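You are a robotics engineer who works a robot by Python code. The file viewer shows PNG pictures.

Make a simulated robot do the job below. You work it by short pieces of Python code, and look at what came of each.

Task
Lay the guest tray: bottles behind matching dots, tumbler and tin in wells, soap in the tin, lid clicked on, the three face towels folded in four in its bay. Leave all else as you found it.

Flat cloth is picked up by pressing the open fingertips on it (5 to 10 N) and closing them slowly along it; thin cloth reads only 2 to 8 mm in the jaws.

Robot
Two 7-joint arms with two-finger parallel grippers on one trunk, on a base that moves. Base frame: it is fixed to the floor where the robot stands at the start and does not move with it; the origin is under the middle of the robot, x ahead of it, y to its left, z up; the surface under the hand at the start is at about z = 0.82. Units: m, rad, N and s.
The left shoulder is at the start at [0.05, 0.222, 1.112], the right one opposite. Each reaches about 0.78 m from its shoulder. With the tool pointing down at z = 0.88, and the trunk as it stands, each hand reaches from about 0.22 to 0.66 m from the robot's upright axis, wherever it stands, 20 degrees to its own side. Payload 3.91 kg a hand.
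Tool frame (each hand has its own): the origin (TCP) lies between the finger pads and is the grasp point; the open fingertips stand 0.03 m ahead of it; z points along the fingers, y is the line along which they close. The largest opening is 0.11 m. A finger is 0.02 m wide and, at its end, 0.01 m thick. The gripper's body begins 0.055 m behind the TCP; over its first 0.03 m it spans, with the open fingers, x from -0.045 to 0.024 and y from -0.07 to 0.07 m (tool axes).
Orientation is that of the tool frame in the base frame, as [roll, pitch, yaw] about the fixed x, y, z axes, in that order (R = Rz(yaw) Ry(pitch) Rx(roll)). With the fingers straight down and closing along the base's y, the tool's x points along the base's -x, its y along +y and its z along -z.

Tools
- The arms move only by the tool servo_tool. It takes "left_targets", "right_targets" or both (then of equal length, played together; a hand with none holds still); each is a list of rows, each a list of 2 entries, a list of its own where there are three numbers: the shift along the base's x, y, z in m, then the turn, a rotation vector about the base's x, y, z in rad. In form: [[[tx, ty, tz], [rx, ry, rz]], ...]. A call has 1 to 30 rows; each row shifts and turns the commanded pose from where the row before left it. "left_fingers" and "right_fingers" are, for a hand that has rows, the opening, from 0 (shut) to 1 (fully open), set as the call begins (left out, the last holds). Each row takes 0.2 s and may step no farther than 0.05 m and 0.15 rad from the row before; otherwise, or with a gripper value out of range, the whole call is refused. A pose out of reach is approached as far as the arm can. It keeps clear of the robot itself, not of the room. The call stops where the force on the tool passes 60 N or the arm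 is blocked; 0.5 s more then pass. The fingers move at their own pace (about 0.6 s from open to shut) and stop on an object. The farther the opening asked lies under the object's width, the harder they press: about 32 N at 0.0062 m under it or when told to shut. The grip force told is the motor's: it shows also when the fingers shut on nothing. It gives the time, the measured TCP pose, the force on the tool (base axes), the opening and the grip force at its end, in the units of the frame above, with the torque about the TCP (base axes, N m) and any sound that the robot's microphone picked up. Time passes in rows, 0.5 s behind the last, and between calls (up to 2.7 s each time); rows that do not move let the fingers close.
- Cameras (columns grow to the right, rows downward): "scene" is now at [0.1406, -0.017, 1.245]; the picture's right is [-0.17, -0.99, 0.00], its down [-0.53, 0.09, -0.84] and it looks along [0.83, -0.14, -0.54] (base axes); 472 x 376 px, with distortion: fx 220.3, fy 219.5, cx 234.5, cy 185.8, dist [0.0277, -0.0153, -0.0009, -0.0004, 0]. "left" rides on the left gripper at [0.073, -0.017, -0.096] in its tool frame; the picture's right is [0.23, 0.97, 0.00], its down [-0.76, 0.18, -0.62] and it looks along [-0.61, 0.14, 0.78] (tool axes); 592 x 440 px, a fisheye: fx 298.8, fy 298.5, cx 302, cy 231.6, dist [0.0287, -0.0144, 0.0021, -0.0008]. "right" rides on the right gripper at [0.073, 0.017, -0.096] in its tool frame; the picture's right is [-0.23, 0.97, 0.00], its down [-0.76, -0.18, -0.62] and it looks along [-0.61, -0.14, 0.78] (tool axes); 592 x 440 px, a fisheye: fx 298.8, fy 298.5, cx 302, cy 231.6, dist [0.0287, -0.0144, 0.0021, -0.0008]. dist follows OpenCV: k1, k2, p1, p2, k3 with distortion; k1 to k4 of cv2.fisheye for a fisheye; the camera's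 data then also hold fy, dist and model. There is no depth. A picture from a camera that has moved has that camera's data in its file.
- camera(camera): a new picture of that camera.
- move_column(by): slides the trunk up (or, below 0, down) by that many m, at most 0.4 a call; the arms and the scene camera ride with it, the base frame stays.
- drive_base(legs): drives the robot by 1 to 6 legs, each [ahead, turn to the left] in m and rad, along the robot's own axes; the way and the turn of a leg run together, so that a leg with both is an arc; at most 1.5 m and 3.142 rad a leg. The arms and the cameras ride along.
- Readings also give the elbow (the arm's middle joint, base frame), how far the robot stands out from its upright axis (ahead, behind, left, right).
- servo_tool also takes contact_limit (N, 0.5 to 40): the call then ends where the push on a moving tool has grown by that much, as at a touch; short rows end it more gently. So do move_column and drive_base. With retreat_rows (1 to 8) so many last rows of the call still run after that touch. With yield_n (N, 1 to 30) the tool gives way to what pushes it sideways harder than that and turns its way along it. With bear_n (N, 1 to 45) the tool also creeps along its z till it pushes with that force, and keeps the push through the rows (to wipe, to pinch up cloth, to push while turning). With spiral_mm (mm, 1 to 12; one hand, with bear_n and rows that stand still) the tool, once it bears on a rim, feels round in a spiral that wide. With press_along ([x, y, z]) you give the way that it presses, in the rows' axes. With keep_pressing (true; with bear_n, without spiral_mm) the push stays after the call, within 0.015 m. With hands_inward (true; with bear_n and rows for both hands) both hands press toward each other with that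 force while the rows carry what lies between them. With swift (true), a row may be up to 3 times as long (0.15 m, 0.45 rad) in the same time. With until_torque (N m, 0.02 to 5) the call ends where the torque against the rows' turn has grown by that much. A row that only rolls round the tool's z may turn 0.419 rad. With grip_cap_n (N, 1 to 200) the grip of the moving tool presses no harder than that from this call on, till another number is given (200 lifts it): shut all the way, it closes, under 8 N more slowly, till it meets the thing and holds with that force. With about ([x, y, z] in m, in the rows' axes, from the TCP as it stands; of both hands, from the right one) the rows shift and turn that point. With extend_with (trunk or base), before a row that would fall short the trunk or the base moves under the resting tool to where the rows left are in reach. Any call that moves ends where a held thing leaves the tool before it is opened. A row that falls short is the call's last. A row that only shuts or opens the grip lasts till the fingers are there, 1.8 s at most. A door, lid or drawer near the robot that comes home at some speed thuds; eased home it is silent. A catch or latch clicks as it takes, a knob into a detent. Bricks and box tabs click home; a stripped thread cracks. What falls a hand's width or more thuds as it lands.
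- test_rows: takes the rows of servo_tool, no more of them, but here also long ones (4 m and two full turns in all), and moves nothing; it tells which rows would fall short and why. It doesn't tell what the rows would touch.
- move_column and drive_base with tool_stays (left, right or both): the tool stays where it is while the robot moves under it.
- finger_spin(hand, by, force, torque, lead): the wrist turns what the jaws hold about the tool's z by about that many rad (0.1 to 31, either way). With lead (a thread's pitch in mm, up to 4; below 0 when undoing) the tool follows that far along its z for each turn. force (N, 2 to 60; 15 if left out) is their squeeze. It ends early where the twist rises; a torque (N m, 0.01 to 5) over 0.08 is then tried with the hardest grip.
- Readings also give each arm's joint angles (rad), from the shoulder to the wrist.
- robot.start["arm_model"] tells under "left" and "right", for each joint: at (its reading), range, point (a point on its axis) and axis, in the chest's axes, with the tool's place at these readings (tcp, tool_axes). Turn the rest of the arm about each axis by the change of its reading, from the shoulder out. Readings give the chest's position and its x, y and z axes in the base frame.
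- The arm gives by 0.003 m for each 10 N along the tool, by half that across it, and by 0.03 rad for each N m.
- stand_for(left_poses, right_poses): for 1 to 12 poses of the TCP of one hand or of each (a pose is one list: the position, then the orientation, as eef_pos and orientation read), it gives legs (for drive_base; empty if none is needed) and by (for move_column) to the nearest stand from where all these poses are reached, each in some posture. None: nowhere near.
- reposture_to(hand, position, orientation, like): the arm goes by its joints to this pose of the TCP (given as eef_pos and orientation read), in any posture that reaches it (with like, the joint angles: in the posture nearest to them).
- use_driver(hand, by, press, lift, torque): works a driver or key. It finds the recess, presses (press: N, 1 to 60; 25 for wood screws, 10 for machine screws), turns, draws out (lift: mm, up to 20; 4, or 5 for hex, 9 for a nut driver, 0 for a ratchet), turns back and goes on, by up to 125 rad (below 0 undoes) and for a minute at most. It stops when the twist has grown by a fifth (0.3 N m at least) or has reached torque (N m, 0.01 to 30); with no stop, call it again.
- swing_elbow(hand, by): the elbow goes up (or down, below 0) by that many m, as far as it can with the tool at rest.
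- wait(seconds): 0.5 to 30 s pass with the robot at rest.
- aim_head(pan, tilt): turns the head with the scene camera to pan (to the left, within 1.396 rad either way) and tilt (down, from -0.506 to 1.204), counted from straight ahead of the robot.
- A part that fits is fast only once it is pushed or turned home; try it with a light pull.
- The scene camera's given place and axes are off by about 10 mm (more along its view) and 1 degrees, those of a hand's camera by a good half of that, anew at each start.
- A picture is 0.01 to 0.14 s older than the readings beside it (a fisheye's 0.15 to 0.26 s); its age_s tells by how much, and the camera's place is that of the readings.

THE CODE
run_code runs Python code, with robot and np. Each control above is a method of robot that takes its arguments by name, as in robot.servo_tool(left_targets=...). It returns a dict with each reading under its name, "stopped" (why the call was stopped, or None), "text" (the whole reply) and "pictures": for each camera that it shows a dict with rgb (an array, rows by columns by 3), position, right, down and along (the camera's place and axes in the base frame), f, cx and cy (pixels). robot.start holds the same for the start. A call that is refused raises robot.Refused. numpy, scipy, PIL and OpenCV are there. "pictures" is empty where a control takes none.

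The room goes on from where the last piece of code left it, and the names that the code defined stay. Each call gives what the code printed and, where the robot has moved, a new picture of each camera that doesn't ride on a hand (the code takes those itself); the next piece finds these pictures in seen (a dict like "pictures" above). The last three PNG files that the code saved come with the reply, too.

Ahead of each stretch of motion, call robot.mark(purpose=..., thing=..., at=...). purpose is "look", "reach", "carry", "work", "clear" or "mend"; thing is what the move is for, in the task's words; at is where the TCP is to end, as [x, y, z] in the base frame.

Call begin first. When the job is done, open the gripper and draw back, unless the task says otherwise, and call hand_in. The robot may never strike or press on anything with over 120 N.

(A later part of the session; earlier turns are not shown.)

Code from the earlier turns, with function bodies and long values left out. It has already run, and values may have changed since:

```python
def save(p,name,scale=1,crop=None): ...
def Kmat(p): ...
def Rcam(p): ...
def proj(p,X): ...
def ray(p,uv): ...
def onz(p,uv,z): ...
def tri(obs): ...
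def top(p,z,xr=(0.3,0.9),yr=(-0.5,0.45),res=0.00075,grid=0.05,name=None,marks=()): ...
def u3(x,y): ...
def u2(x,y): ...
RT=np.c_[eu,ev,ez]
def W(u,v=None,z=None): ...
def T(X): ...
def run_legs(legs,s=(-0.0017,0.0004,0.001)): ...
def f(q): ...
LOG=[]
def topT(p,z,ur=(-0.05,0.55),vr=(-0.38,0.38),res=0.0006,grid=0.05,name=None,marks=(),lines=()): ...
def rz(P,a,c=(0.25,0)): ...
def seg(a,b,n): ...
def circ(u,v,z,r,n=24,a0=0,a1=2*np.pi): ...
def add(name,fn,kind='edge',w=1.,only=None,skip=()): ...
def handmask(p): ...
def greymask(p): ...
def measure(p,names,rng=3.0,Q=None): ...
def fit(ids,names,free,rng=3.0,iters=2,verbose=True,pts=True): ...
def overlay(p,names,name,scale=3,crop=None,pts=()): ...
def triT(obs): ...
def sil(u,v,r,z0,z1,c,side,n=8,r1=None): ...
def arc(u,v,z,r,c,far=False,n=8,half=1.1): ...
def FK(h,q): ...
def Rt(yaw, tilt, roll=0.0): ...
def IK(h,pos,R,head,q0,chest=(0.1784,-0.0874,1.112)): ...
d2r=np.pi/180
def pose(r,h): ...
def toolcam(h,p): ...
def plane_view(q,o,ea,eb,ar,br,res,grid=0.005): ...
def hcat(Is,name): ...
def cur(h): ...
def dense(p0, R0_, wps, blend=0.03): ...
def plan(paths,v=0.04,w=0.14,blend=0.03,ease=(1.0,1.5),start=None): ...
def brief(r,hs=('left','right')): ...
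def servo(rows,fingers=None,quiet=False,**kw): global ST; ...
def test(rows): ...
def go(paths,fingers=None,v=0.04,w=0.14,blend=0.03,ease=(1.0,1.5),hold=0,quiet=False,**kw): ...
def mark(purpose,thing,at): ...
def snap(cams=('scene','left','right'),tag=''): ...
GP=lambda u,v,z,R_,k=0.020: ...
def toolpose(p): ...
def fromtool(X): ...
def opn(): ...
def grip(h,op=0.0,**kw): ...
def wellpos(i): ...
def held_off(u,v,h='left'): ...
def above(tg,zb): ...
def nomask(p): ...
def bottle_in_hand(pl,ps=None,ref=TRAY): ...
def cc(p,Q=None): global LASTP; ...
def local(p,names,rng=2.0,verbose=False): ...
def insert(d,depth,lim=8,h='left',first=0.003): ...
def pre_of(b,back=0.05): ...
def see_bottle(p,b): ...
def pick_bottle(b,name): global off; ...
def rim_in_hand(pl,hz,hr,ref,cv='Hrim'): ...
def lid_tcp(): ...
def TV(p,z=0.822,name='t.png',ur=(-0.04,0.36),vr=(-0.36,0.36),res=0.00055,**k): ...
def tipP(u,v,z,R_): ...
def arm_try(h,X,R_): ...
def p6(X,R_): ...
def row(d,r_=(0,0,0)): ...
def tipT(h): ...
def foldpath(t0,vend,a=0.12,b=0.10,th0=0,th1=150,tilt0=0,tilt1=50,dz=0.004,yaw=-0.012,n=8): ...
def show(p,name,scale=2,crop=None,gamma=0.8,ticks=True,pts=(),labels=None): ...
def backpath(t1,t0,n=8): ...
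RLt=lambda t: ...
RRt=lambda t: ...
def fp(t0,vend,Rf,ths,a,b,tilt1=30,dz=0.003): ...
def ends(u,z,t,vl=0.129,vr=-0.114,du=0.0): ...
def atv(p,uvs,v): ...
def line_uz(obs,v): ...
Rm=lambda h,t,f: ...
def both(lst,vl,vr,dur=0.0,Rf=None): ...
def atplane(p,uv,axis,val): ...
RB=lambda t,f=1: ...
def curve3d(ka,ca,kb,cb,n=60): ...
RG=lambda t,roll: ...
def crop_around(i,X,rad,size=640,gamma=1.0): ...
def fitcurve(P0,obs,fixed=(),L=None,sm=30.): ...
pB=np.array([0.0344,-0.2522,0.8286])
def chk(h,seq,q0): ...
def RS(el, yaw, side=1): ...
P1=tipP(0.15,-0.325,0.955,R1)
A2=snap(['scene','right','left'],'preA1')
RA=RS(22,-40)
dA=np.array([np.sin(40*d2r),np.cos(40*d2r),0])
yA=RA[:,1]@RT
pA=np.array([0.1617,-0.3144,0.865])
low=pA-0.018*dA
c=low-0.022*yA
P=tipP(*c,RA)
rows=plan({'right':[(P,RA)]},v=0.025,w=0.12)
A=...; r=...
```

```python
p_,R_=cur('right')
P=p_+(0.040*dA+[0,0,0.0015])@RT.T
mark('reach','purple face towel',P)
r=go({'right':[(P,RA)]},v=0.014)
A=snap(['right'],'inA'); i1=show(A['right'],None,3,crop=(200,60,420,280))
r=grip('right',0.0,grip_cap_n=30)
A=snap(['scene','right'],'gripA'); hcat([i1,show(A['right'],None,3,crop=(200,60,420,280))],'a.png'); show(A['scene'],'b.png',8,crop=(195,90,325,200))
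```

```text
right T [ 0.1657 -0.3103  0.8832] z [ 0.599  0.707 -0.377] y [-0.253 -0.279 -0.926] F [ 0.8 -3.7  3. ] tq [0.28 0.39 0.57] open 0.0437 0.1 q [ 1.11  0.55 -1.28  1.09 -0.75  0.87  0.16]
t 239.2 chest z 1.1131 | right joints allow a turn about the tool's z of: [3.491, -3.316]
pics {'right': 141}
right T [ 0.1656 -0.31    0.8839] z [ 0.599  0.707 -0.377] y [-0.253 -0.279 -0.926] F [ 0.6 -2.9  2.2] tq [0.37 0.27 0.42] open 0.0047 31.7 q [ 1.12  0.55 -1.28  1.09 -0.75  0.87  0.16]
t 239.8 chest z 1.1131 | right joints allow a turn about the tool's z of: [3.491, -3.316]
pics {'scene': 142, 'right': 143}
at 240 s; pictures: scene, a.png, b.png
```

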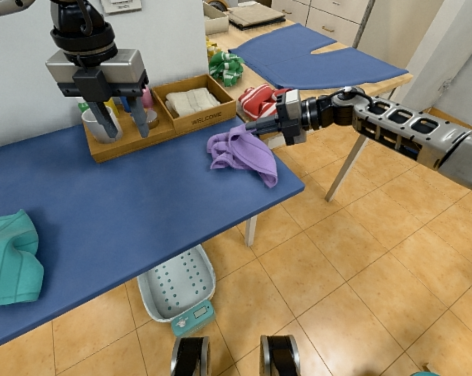

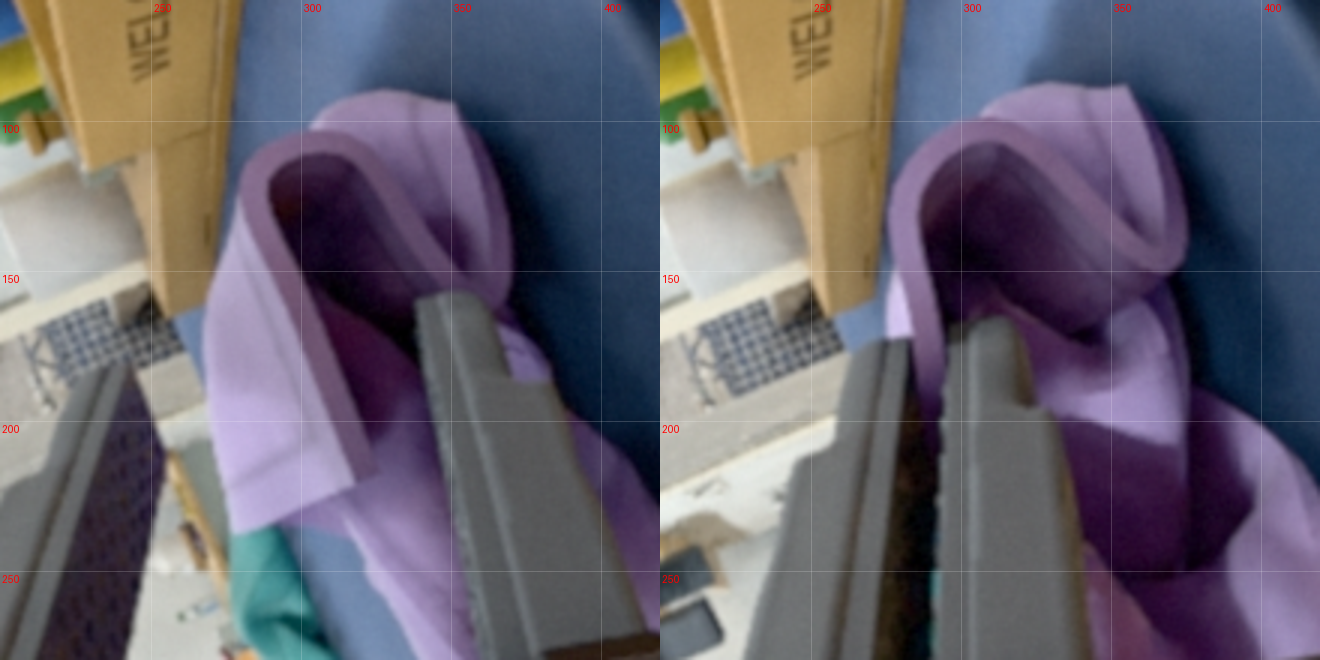

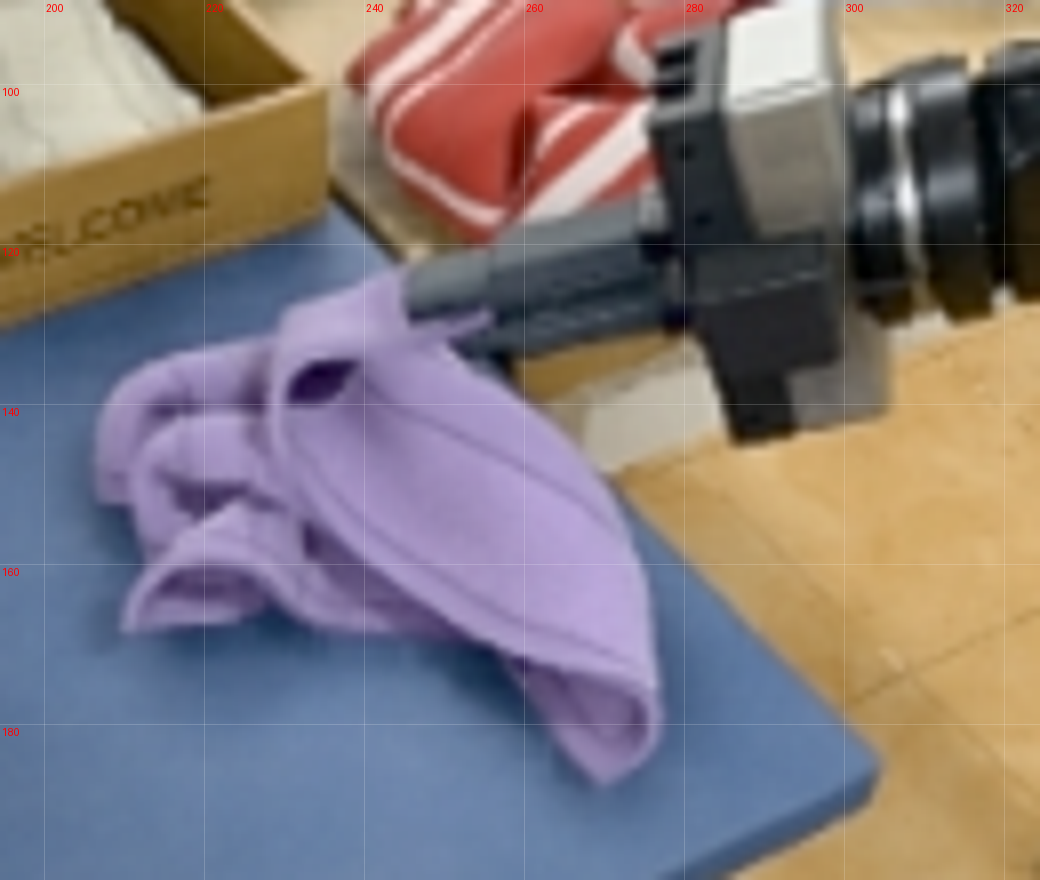

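```python
Rs=[RS(28,-40),RS(38,-40),RS(45,-40)]
pr=[(tipP(*x,R_),R_) for x,R_ in zip([(0.172,-0.315,0.93),(0.12,-0.39,0.965),(0.055,-0.462,0.895)],Rs)]
Rl=[Rt(-0.4,0),Rt(-0.25,0),Rt(-0.1,0)]
pl=[(tipP(*x,R_),R_) for x,R_ in zip([(0.16,-0.07,0.958),(0.11,-0.14,0.955),(0.055,-0.235,0.935)],Rl)]
rows=plan({'right':pr,'left':pl},v=0.025,w=0.12,blend=0.04)
if 'every row' in test(rows)['text']:
    mark('work','purple face towel',pr[-1][0])
    r=servo(rows); print(tipT('right'),tipT('left'))
    A=snap(['scene','right','left'],'openA'); show(A['left'],'a.png',2); show(A['scene'],'b.png',5,crop=(160,70,380,240)); show(A['right'],'c.png',2)
```

```text
test 12 rows: every row is in reach
right T [ 0.0431 -0.4761  0.9133] z [ 0.455  0.544 -0.705] y [-0.459 -0.535 -0.709] F [-0.1  0.6  1.3] tq [ 0.34  0.15 -0.01] open 0.0044 32.0 q [ 1.34  0.9  -1.4   1.12 -0.93  1.24  0.24]
left T [ 0.0549 -0.2352  0.9616] z [-0.001  0.006 -1.   ] y [-0.093 -0.996 -0.006] F [-1.8 -0.5 -1.8] tq [-0.07 -0.39  0.12] open 0.0458 0.0 q [ 1.74  0.04 -1.67  1.34 -1.38  1.53  1.7 ]
t 243.0 chest z 1.1131 | left joints allow a turn about the tool's z of: [4.712, -1.745] | right joints allow a turn about the tool's z of: [3.142, -3.316]
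[ 0.0552 -0.4617  0.8946] [ 0.0548 -0.235   0.9351]
pics {'scene': 144, 'right': 145, 'left': 146}
at 243 s; pictures: scene, a.png, b.png, c.png
```

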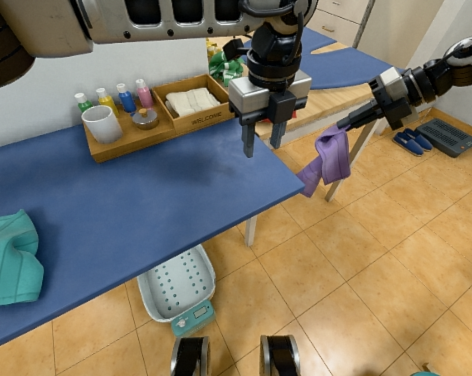

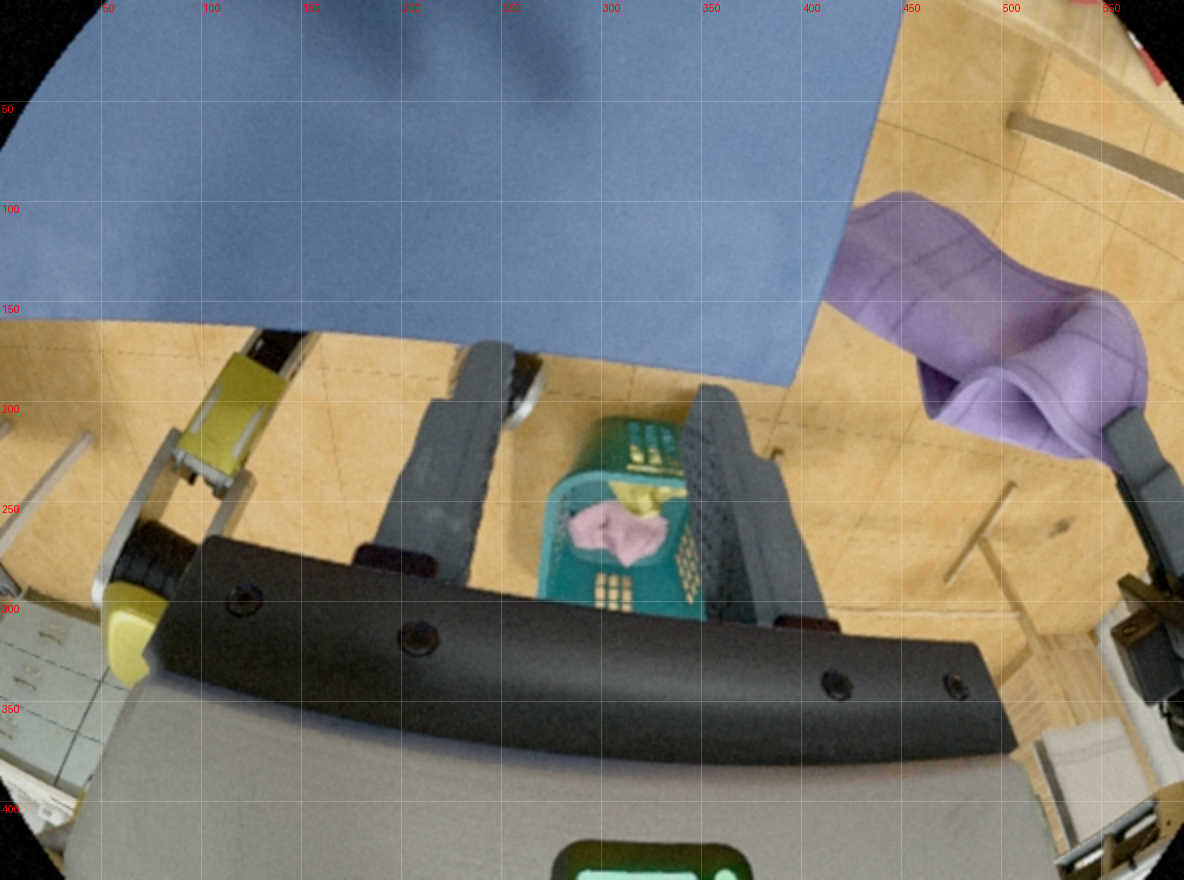

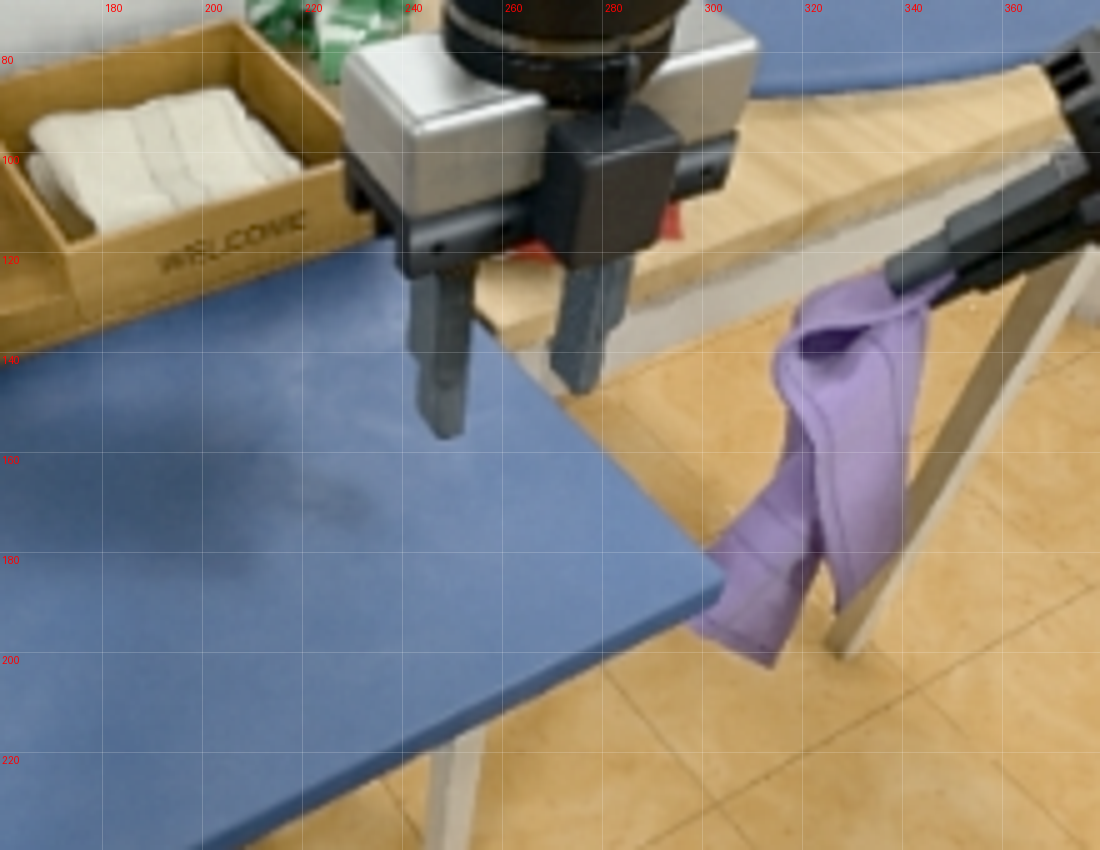

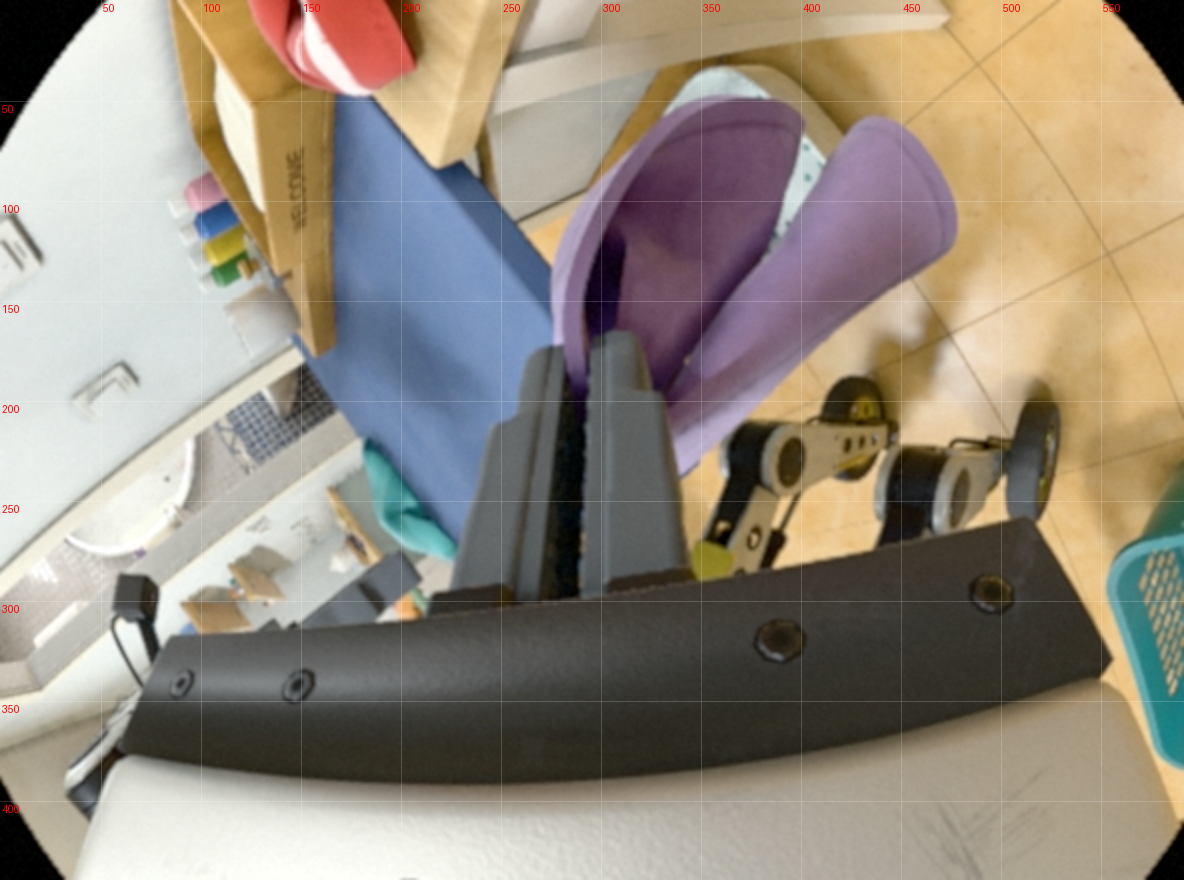

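```python
A=snap(['scene','right','left'],'hangA'); show(A['left'],'a.png',4,crop=(380,60,592,280)); show(A['scene'],'b.png',7,crop=(270,100,390,240)); show(A['right'],'c.png',3,crop=(230,20,530,300))
```

```text
pics {'scene': 147, 'right': 148, 'left': 149}
at 246 s; pictures: a.png, b.png, c.png
```

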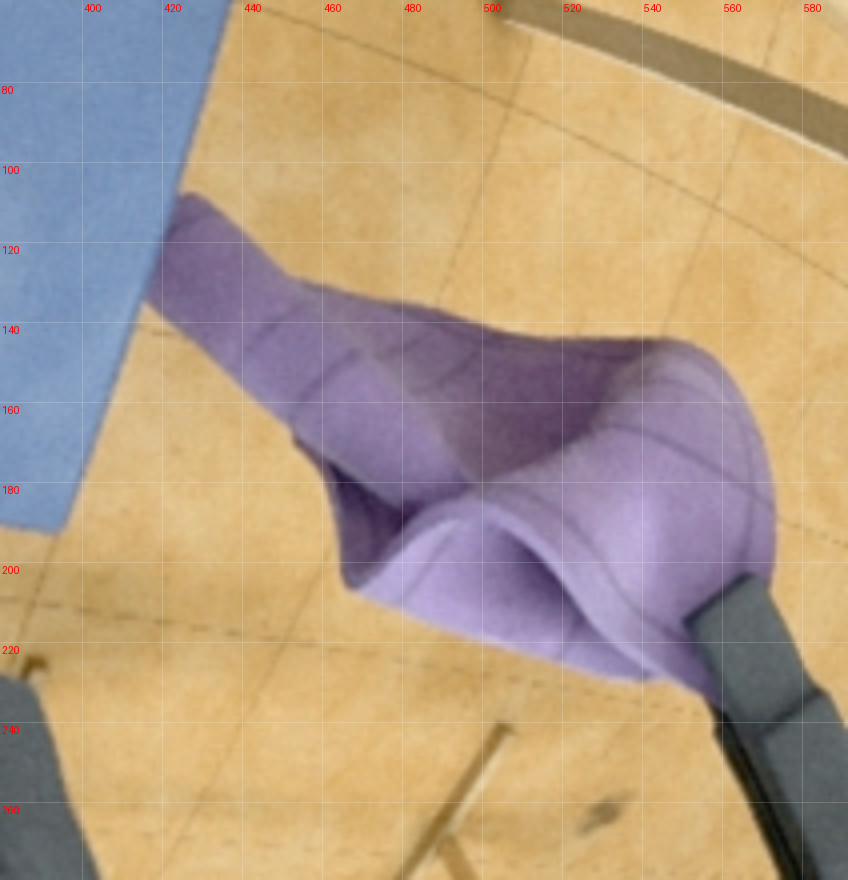

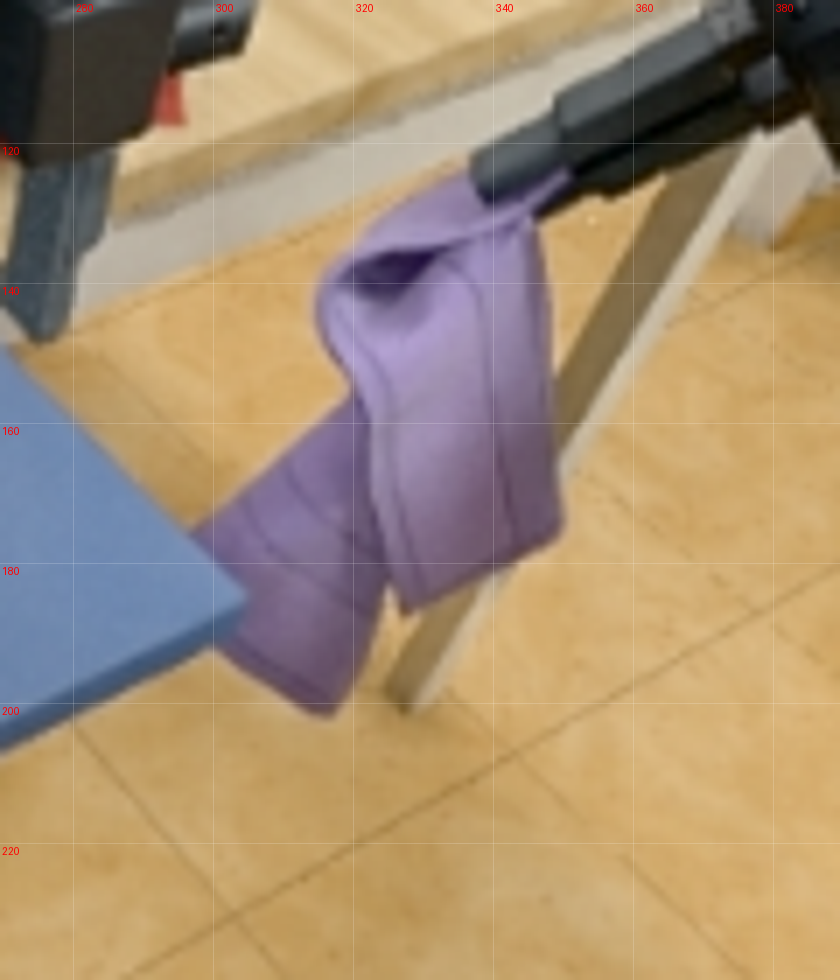

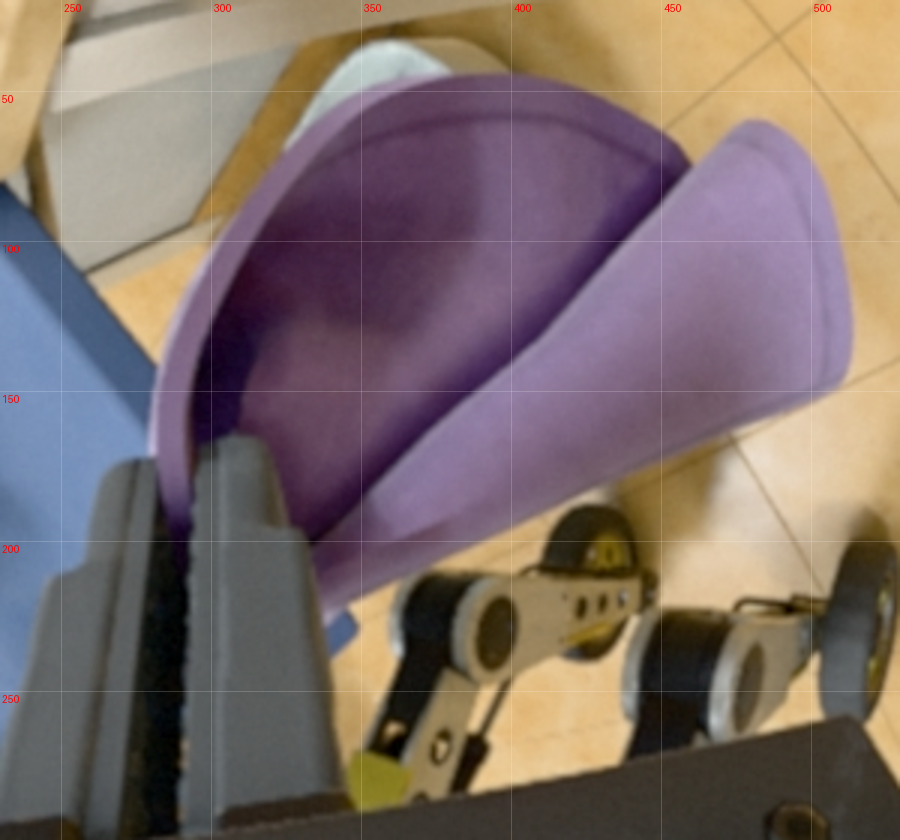

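```python
print(triT([(147,(327.5,187)),(149,(466,206))]))
print(triT([(147,(349.5,175)),(148,(508,148))]))
print(triT([(147,(316,202)),(149,(415,135))]))
print(triT([(147,(315,143)),(149,(497,184))]))
A=snap(['scene','right','left'],'hangA2')
hcat([show(A['left'],None,5,crop=(400,90,592,260),gamma=0.6),show(A['scene'],None,8,crop=(280,110,370,215),gamma=0.7)],'a.png'); show(A['right'],'c.png',4,crop=(260,20,530,260),gamma=0.6)
show(LOG[142],'b.png',16,crop=(222,112,282,162),gamma=0.8)
```

```text
(array([-0.0102, -0.4258,  0.7862]), [[5.5, -4.5], [-12.2, -7.1]])
(array([-0.0045, -0.5021,  0.7646]), [[-0.2, -0.1], [0.5, 0.4]])
(array([ 0.0129, -0.4194,  0.6649]), [[-4.7, 1.7], [7.4, 6.1]])
(array([ 0.0585, -0.3957,  0.8766]), [[0.0, -0.0], [-0.1, -0.1]])
pics {'scene': 150, 'right': 151, 'left': 152}
at 249 s; pictures: a.png, c.png, b.png
```

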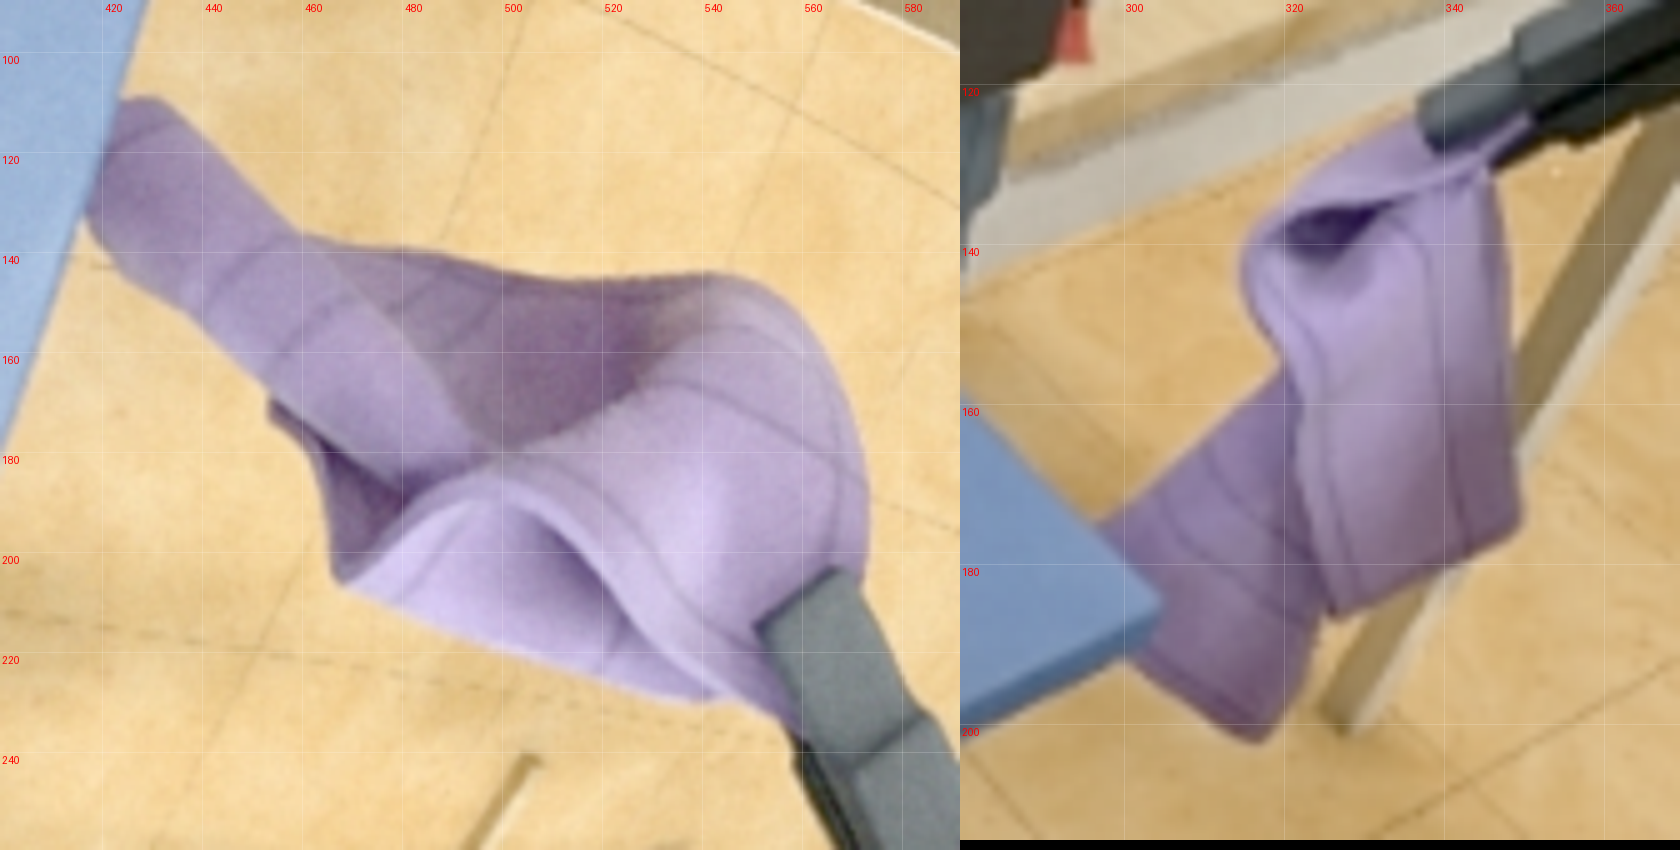

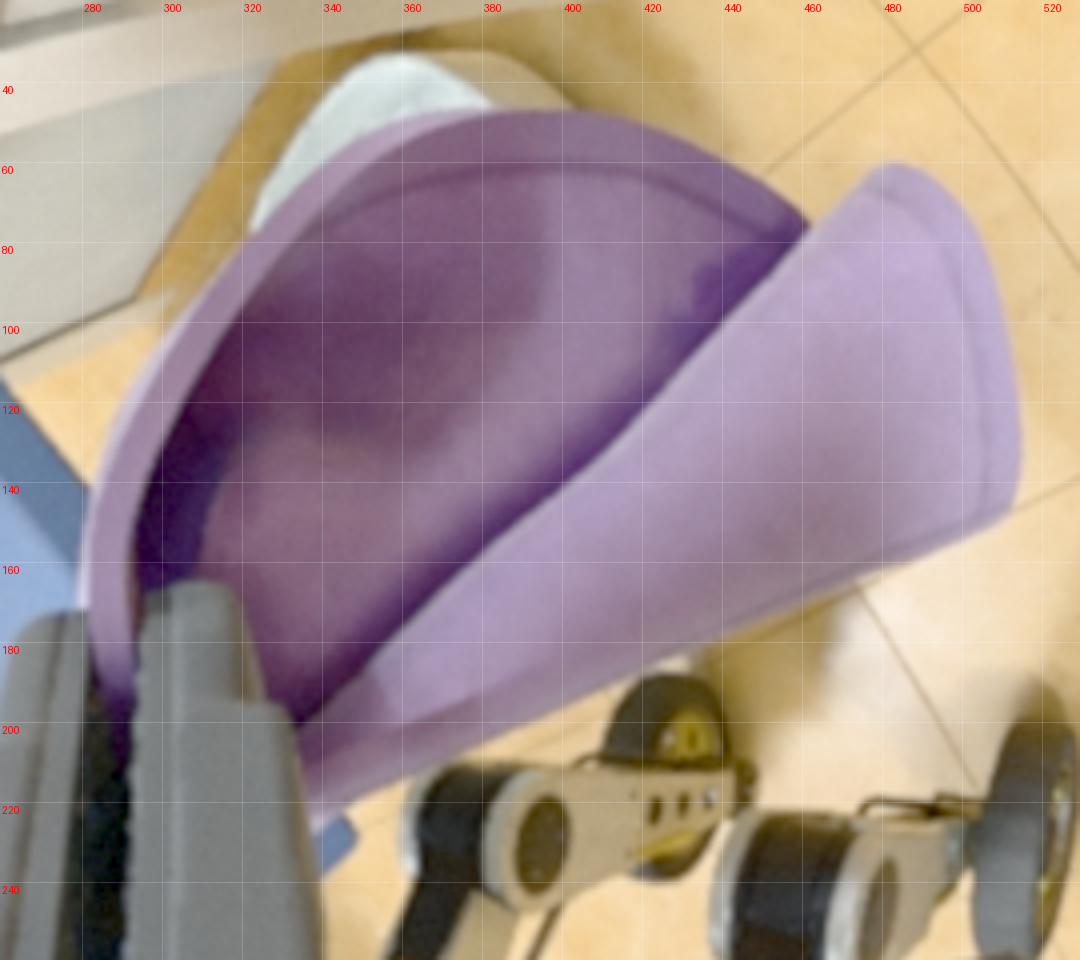

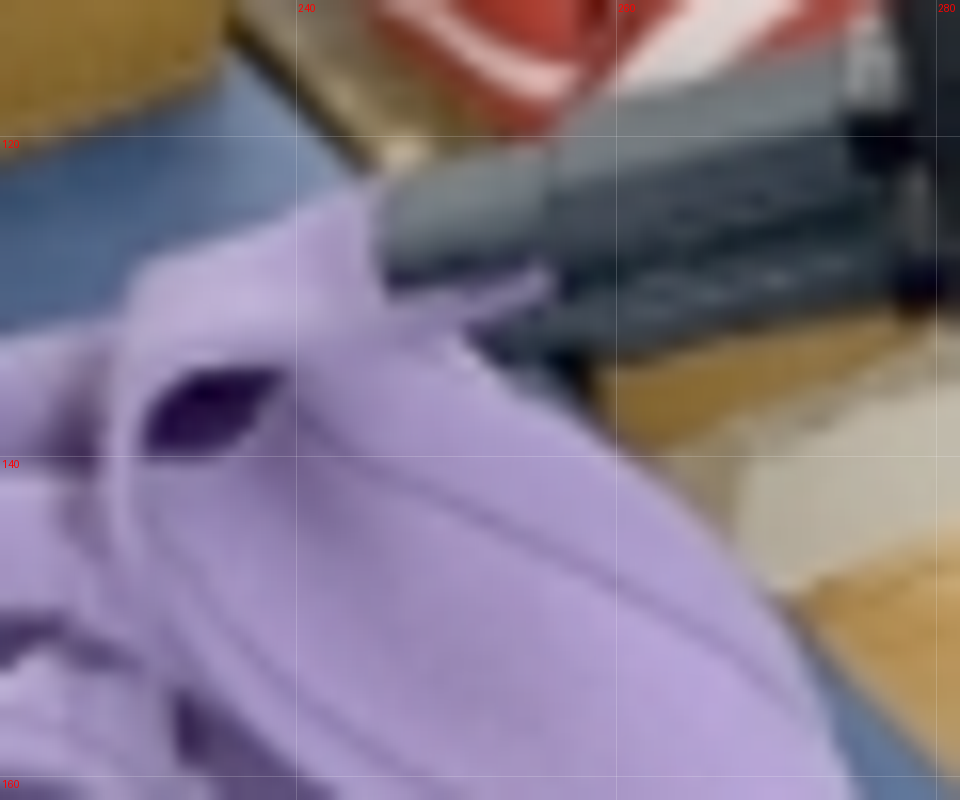

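```python
R45=RS(45,-40)
pr=[(tipP(*x,R45),R45) for x in [(0.05,-0.455,1.0),(0.04,-0.43,1.10),(0.022,-0.358,1.125)]]
Rl=[Rt(-35*d2r,22*d2r),Rt(-65*d2r,48*d2r),Rt(-90*d2r,70*d2r)]
pl=[(tipP(*x,R_),R_) for x,R_ in zip([(0.035,-0.228,0.95),(0.01,-0.22,0.968),(-0.015,-0.21,0.985)],Rl)]
rows=plan({'right':pr,'left':pl},v=0.022,w=0.12,blend=0.05,ease=(2,3))
t=test(rows)
```

```text
test 19 rows: every row is in reach
at 249 s; pictures: scene
```

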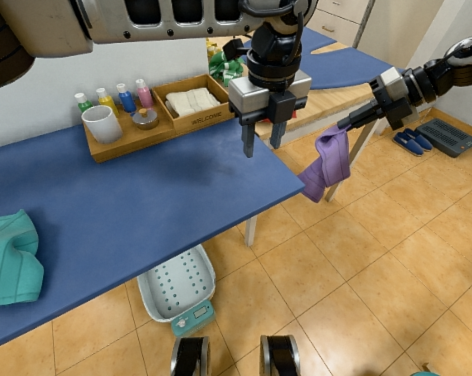

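```python
mark('mend','purple face towel',pr[-1][0])
r=servo(rows)
A=snap(['scene','left'],'hangA3'); i0=show(A['scene'],None,1.5)
r=robot.drive_base(legs=[[0,0.65]]); ST=r; brief(r); print(r['robot x, y, heading']); print(tipT('right'),tipT('left'))
A=snap(['scene','right','left'],'hangA4'); show(A['left'],'a.png',2); show(A['right'],'c.png',2); show(A['scene'],'b.png',2.5)
```

```text
right T [ 0.01   -0.3725  1.144 ] z [ 0.455  0.544 -0.705] y [-0.459 -0.535 -0.709] F [ 0.5 -0.5  0.7] tq [ 0.41 -0.01  0.09] open 0.0044 32.3 q [ 1.81  0.99 -1.36  1.55 -0.9   1.4   0.86]
left T [-0.015  -0.1846  0.994 ] z [-0.002 -0.941 -0.339] y [-1.     0.005 -0.007] F [-0.2 -0.4 -0.2] tq [0.2  0.12 0.21] open 0.0458 0.0 q [ 1.44  0.7  -1.68  2.38 -2.86  0.68  1.21]
t 252.8 chest z 1.1126 | left joints allow a turn about the tool's z of: [4.189, -3.142] | right joints allow a turn about the tool's z of: [2.269, -4.014]
pics {'scene': 153, 'left': 154}
left T [0.0571 0.0299 0.9938] z [ 0.555 -0.76  -0.339] y [-0.809 -0.588 -0.005] F [ 0.6 -1.3 -0.5] tq [-0.    0.36  0.1 ] open 0.0458 0.1 q [ 1.44  0.7  -1.68  2.38 -2.86  0.68  1.21]
right T [ 0.1874 -0.1075  1.1439] z [ 0.046  0.706 -0.707] y [-0.059 -0.705 -0.707] F [ 0.4 -1.5  0.4] tq [0.32 0.33 0.03] open 0.0042 31.1 q [ 1.81  0.99 -1.36  1.55 -0.9   1.4   0.87]
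t 255.4 chest z 1.1126 | 
[0.1788, -0.0873, 0.279]
[ 0.1886 -0.0888  1.1252] [0.0718 0.0097 0.9848]
pics {'scene': 155, 'right': 156, 'left': 157}
at 256 s; pictures: scene, a.png, c.png, b.png
```

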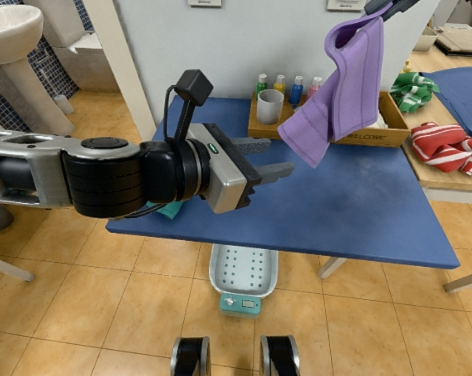

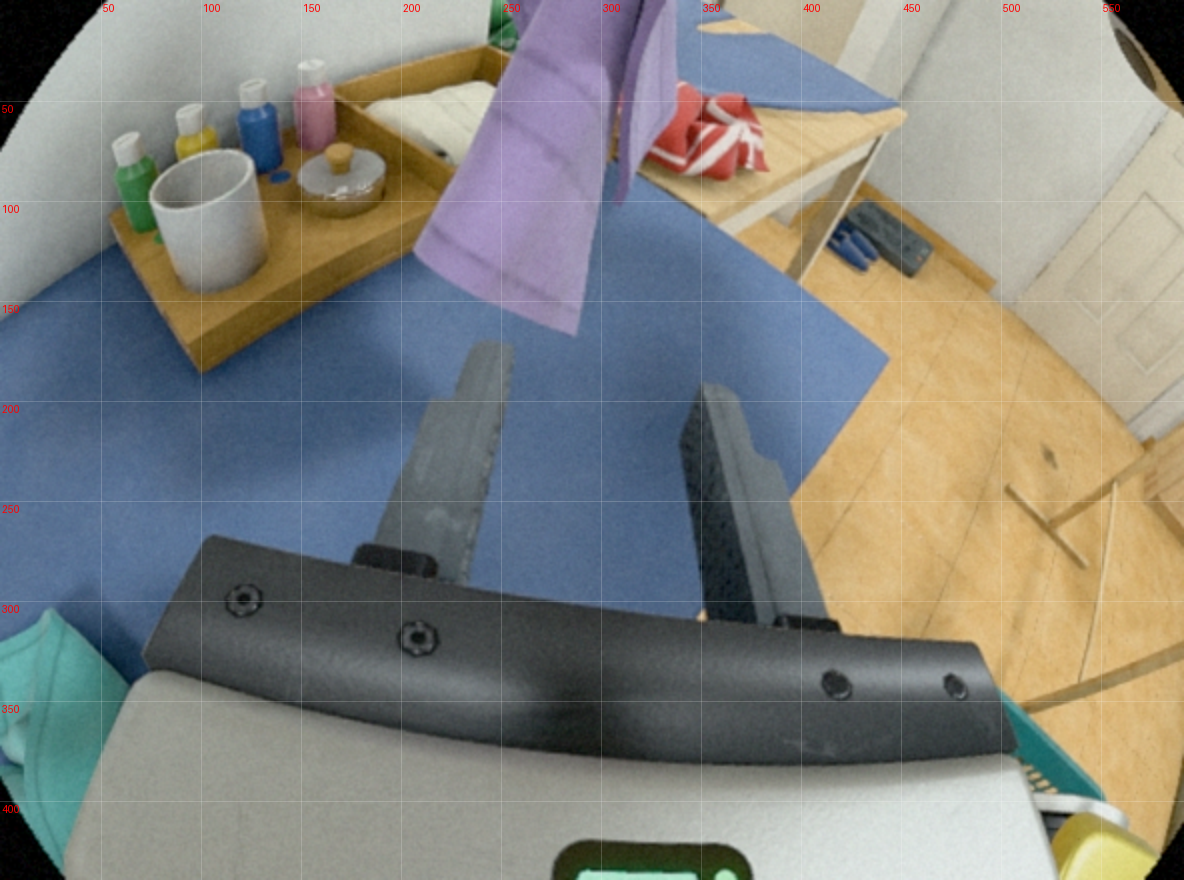

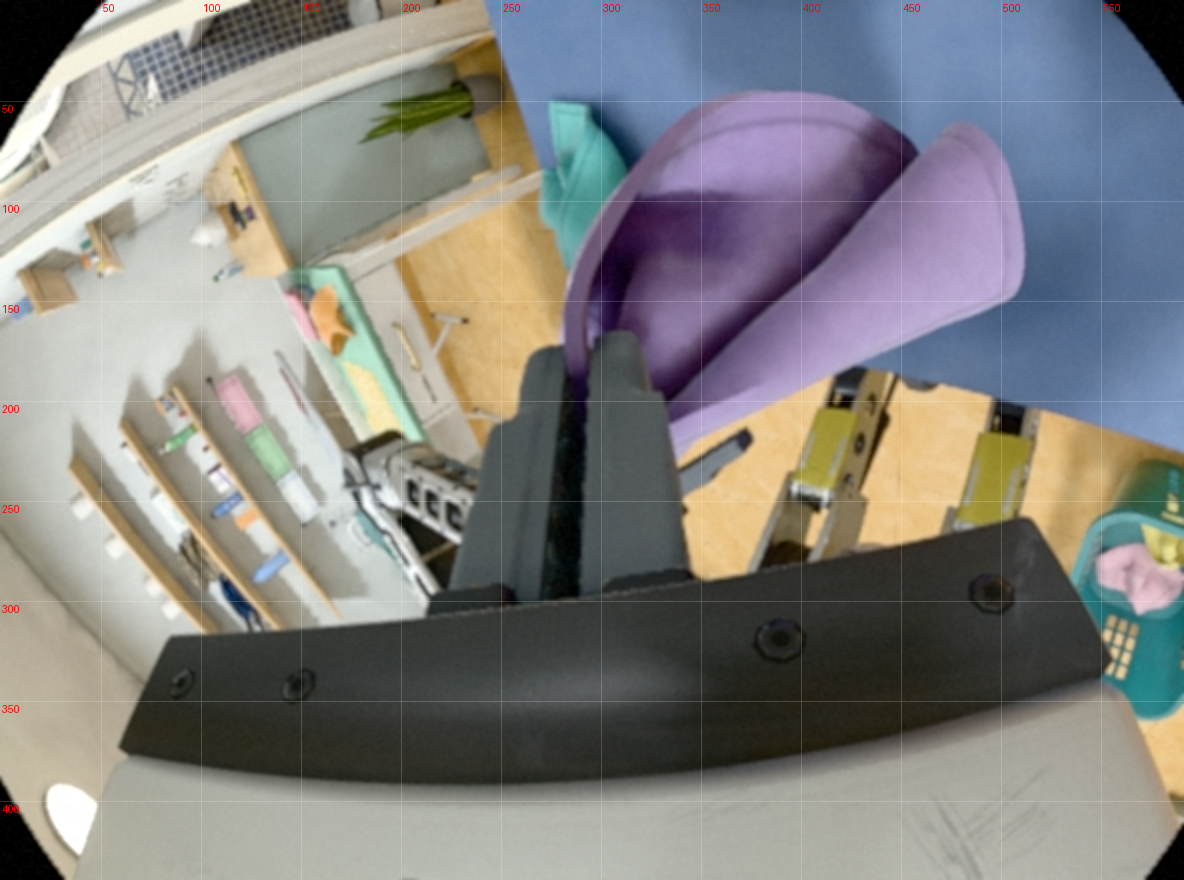

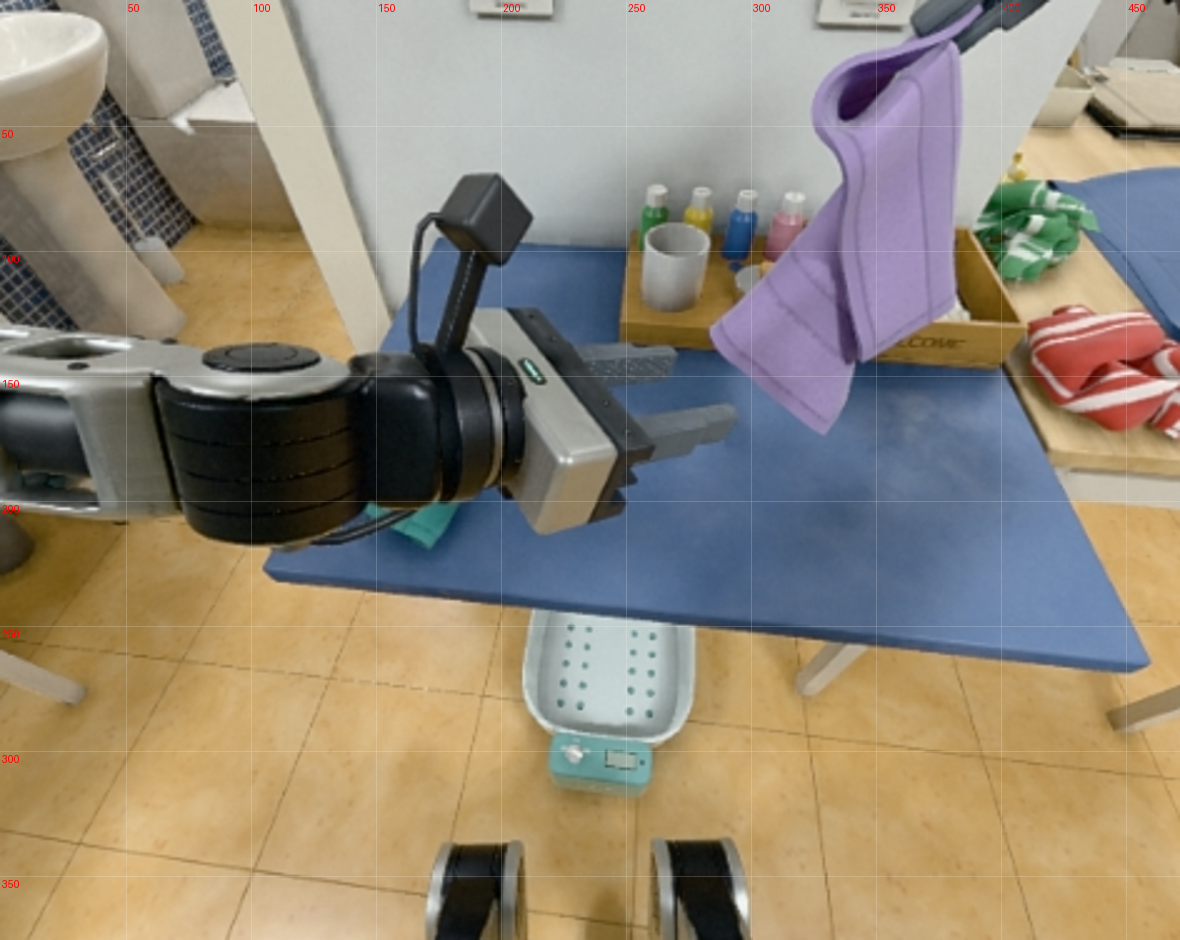

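```python
A=snap(['scene','left'],'hangA5')
show(A['left'],'a.png',6,crop=(195,0,365,180),gamma=0.8); show(A['scene'],'b.png',6,crop=(265,0,415,185),gamma=0.8)
```

```text
pics {'scene': 158, 'left': 159}
at 259 s; pictures: a.png, b.png
```

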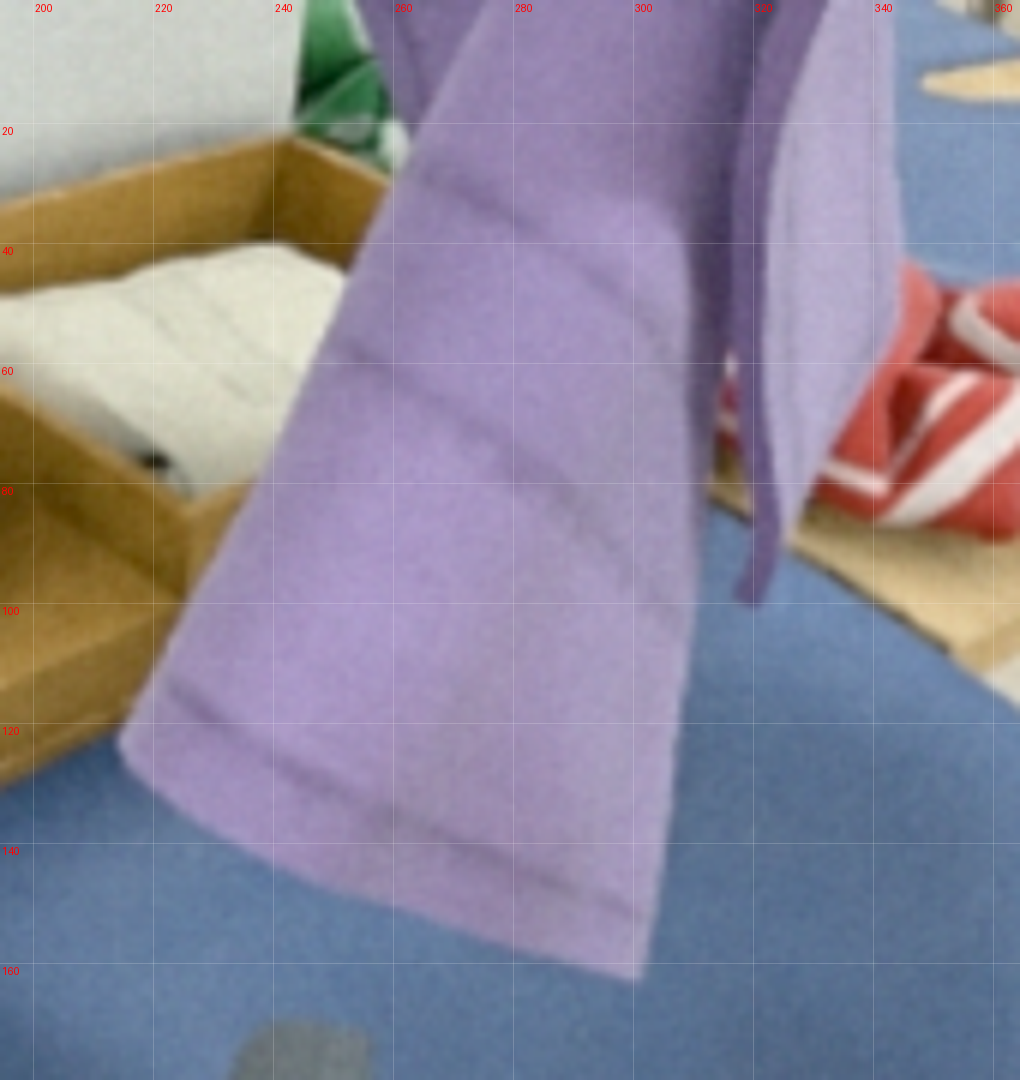

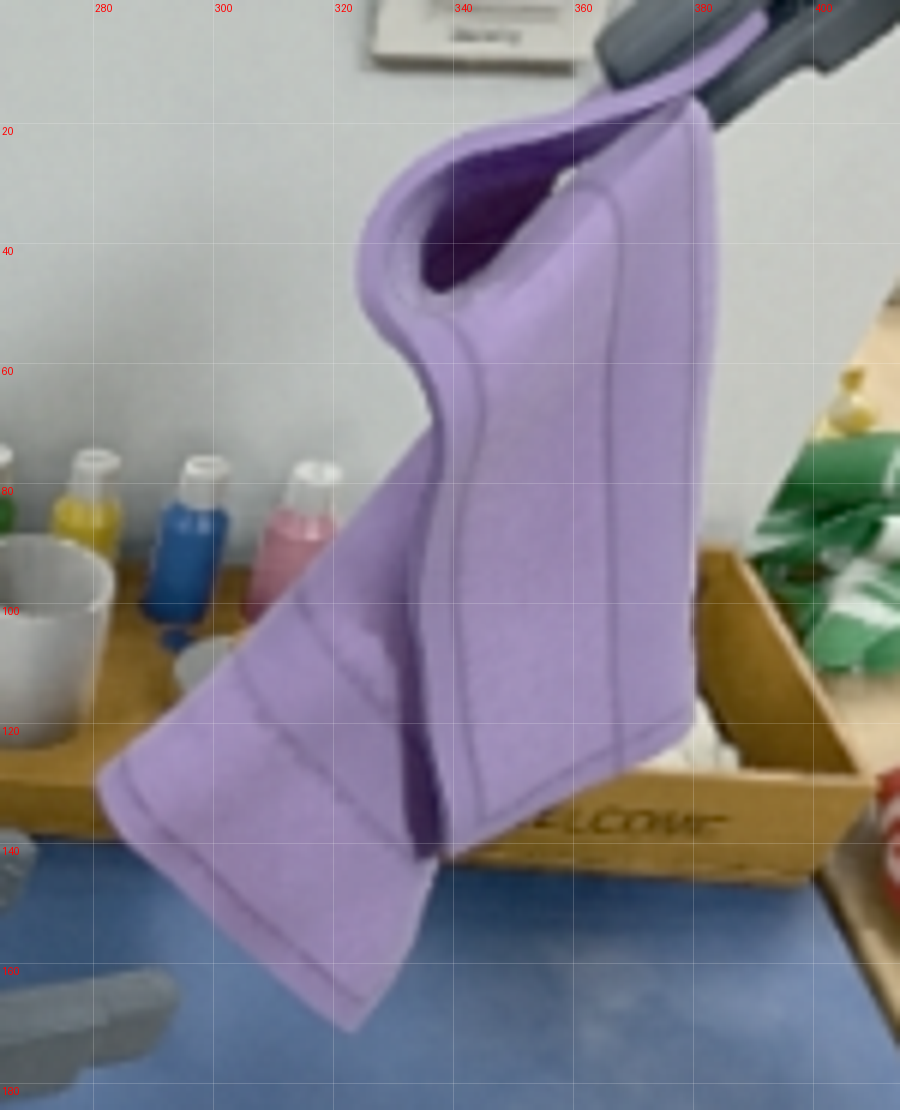

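```python
r=robot.wait(seconds=3); ST=r
A=snap(['scene','left'],'hangA6')
hcat([show(A['left'],None,5,crop=(195,0,365,180),gamma=0.8),show(A['scene'],None,5,crop=(265,0,415,180),gamma=0.8)],'a.png')
```

```text
pics {'scene': 160, 'left': 161}
at 264 s; pictures: scene, a.png
```

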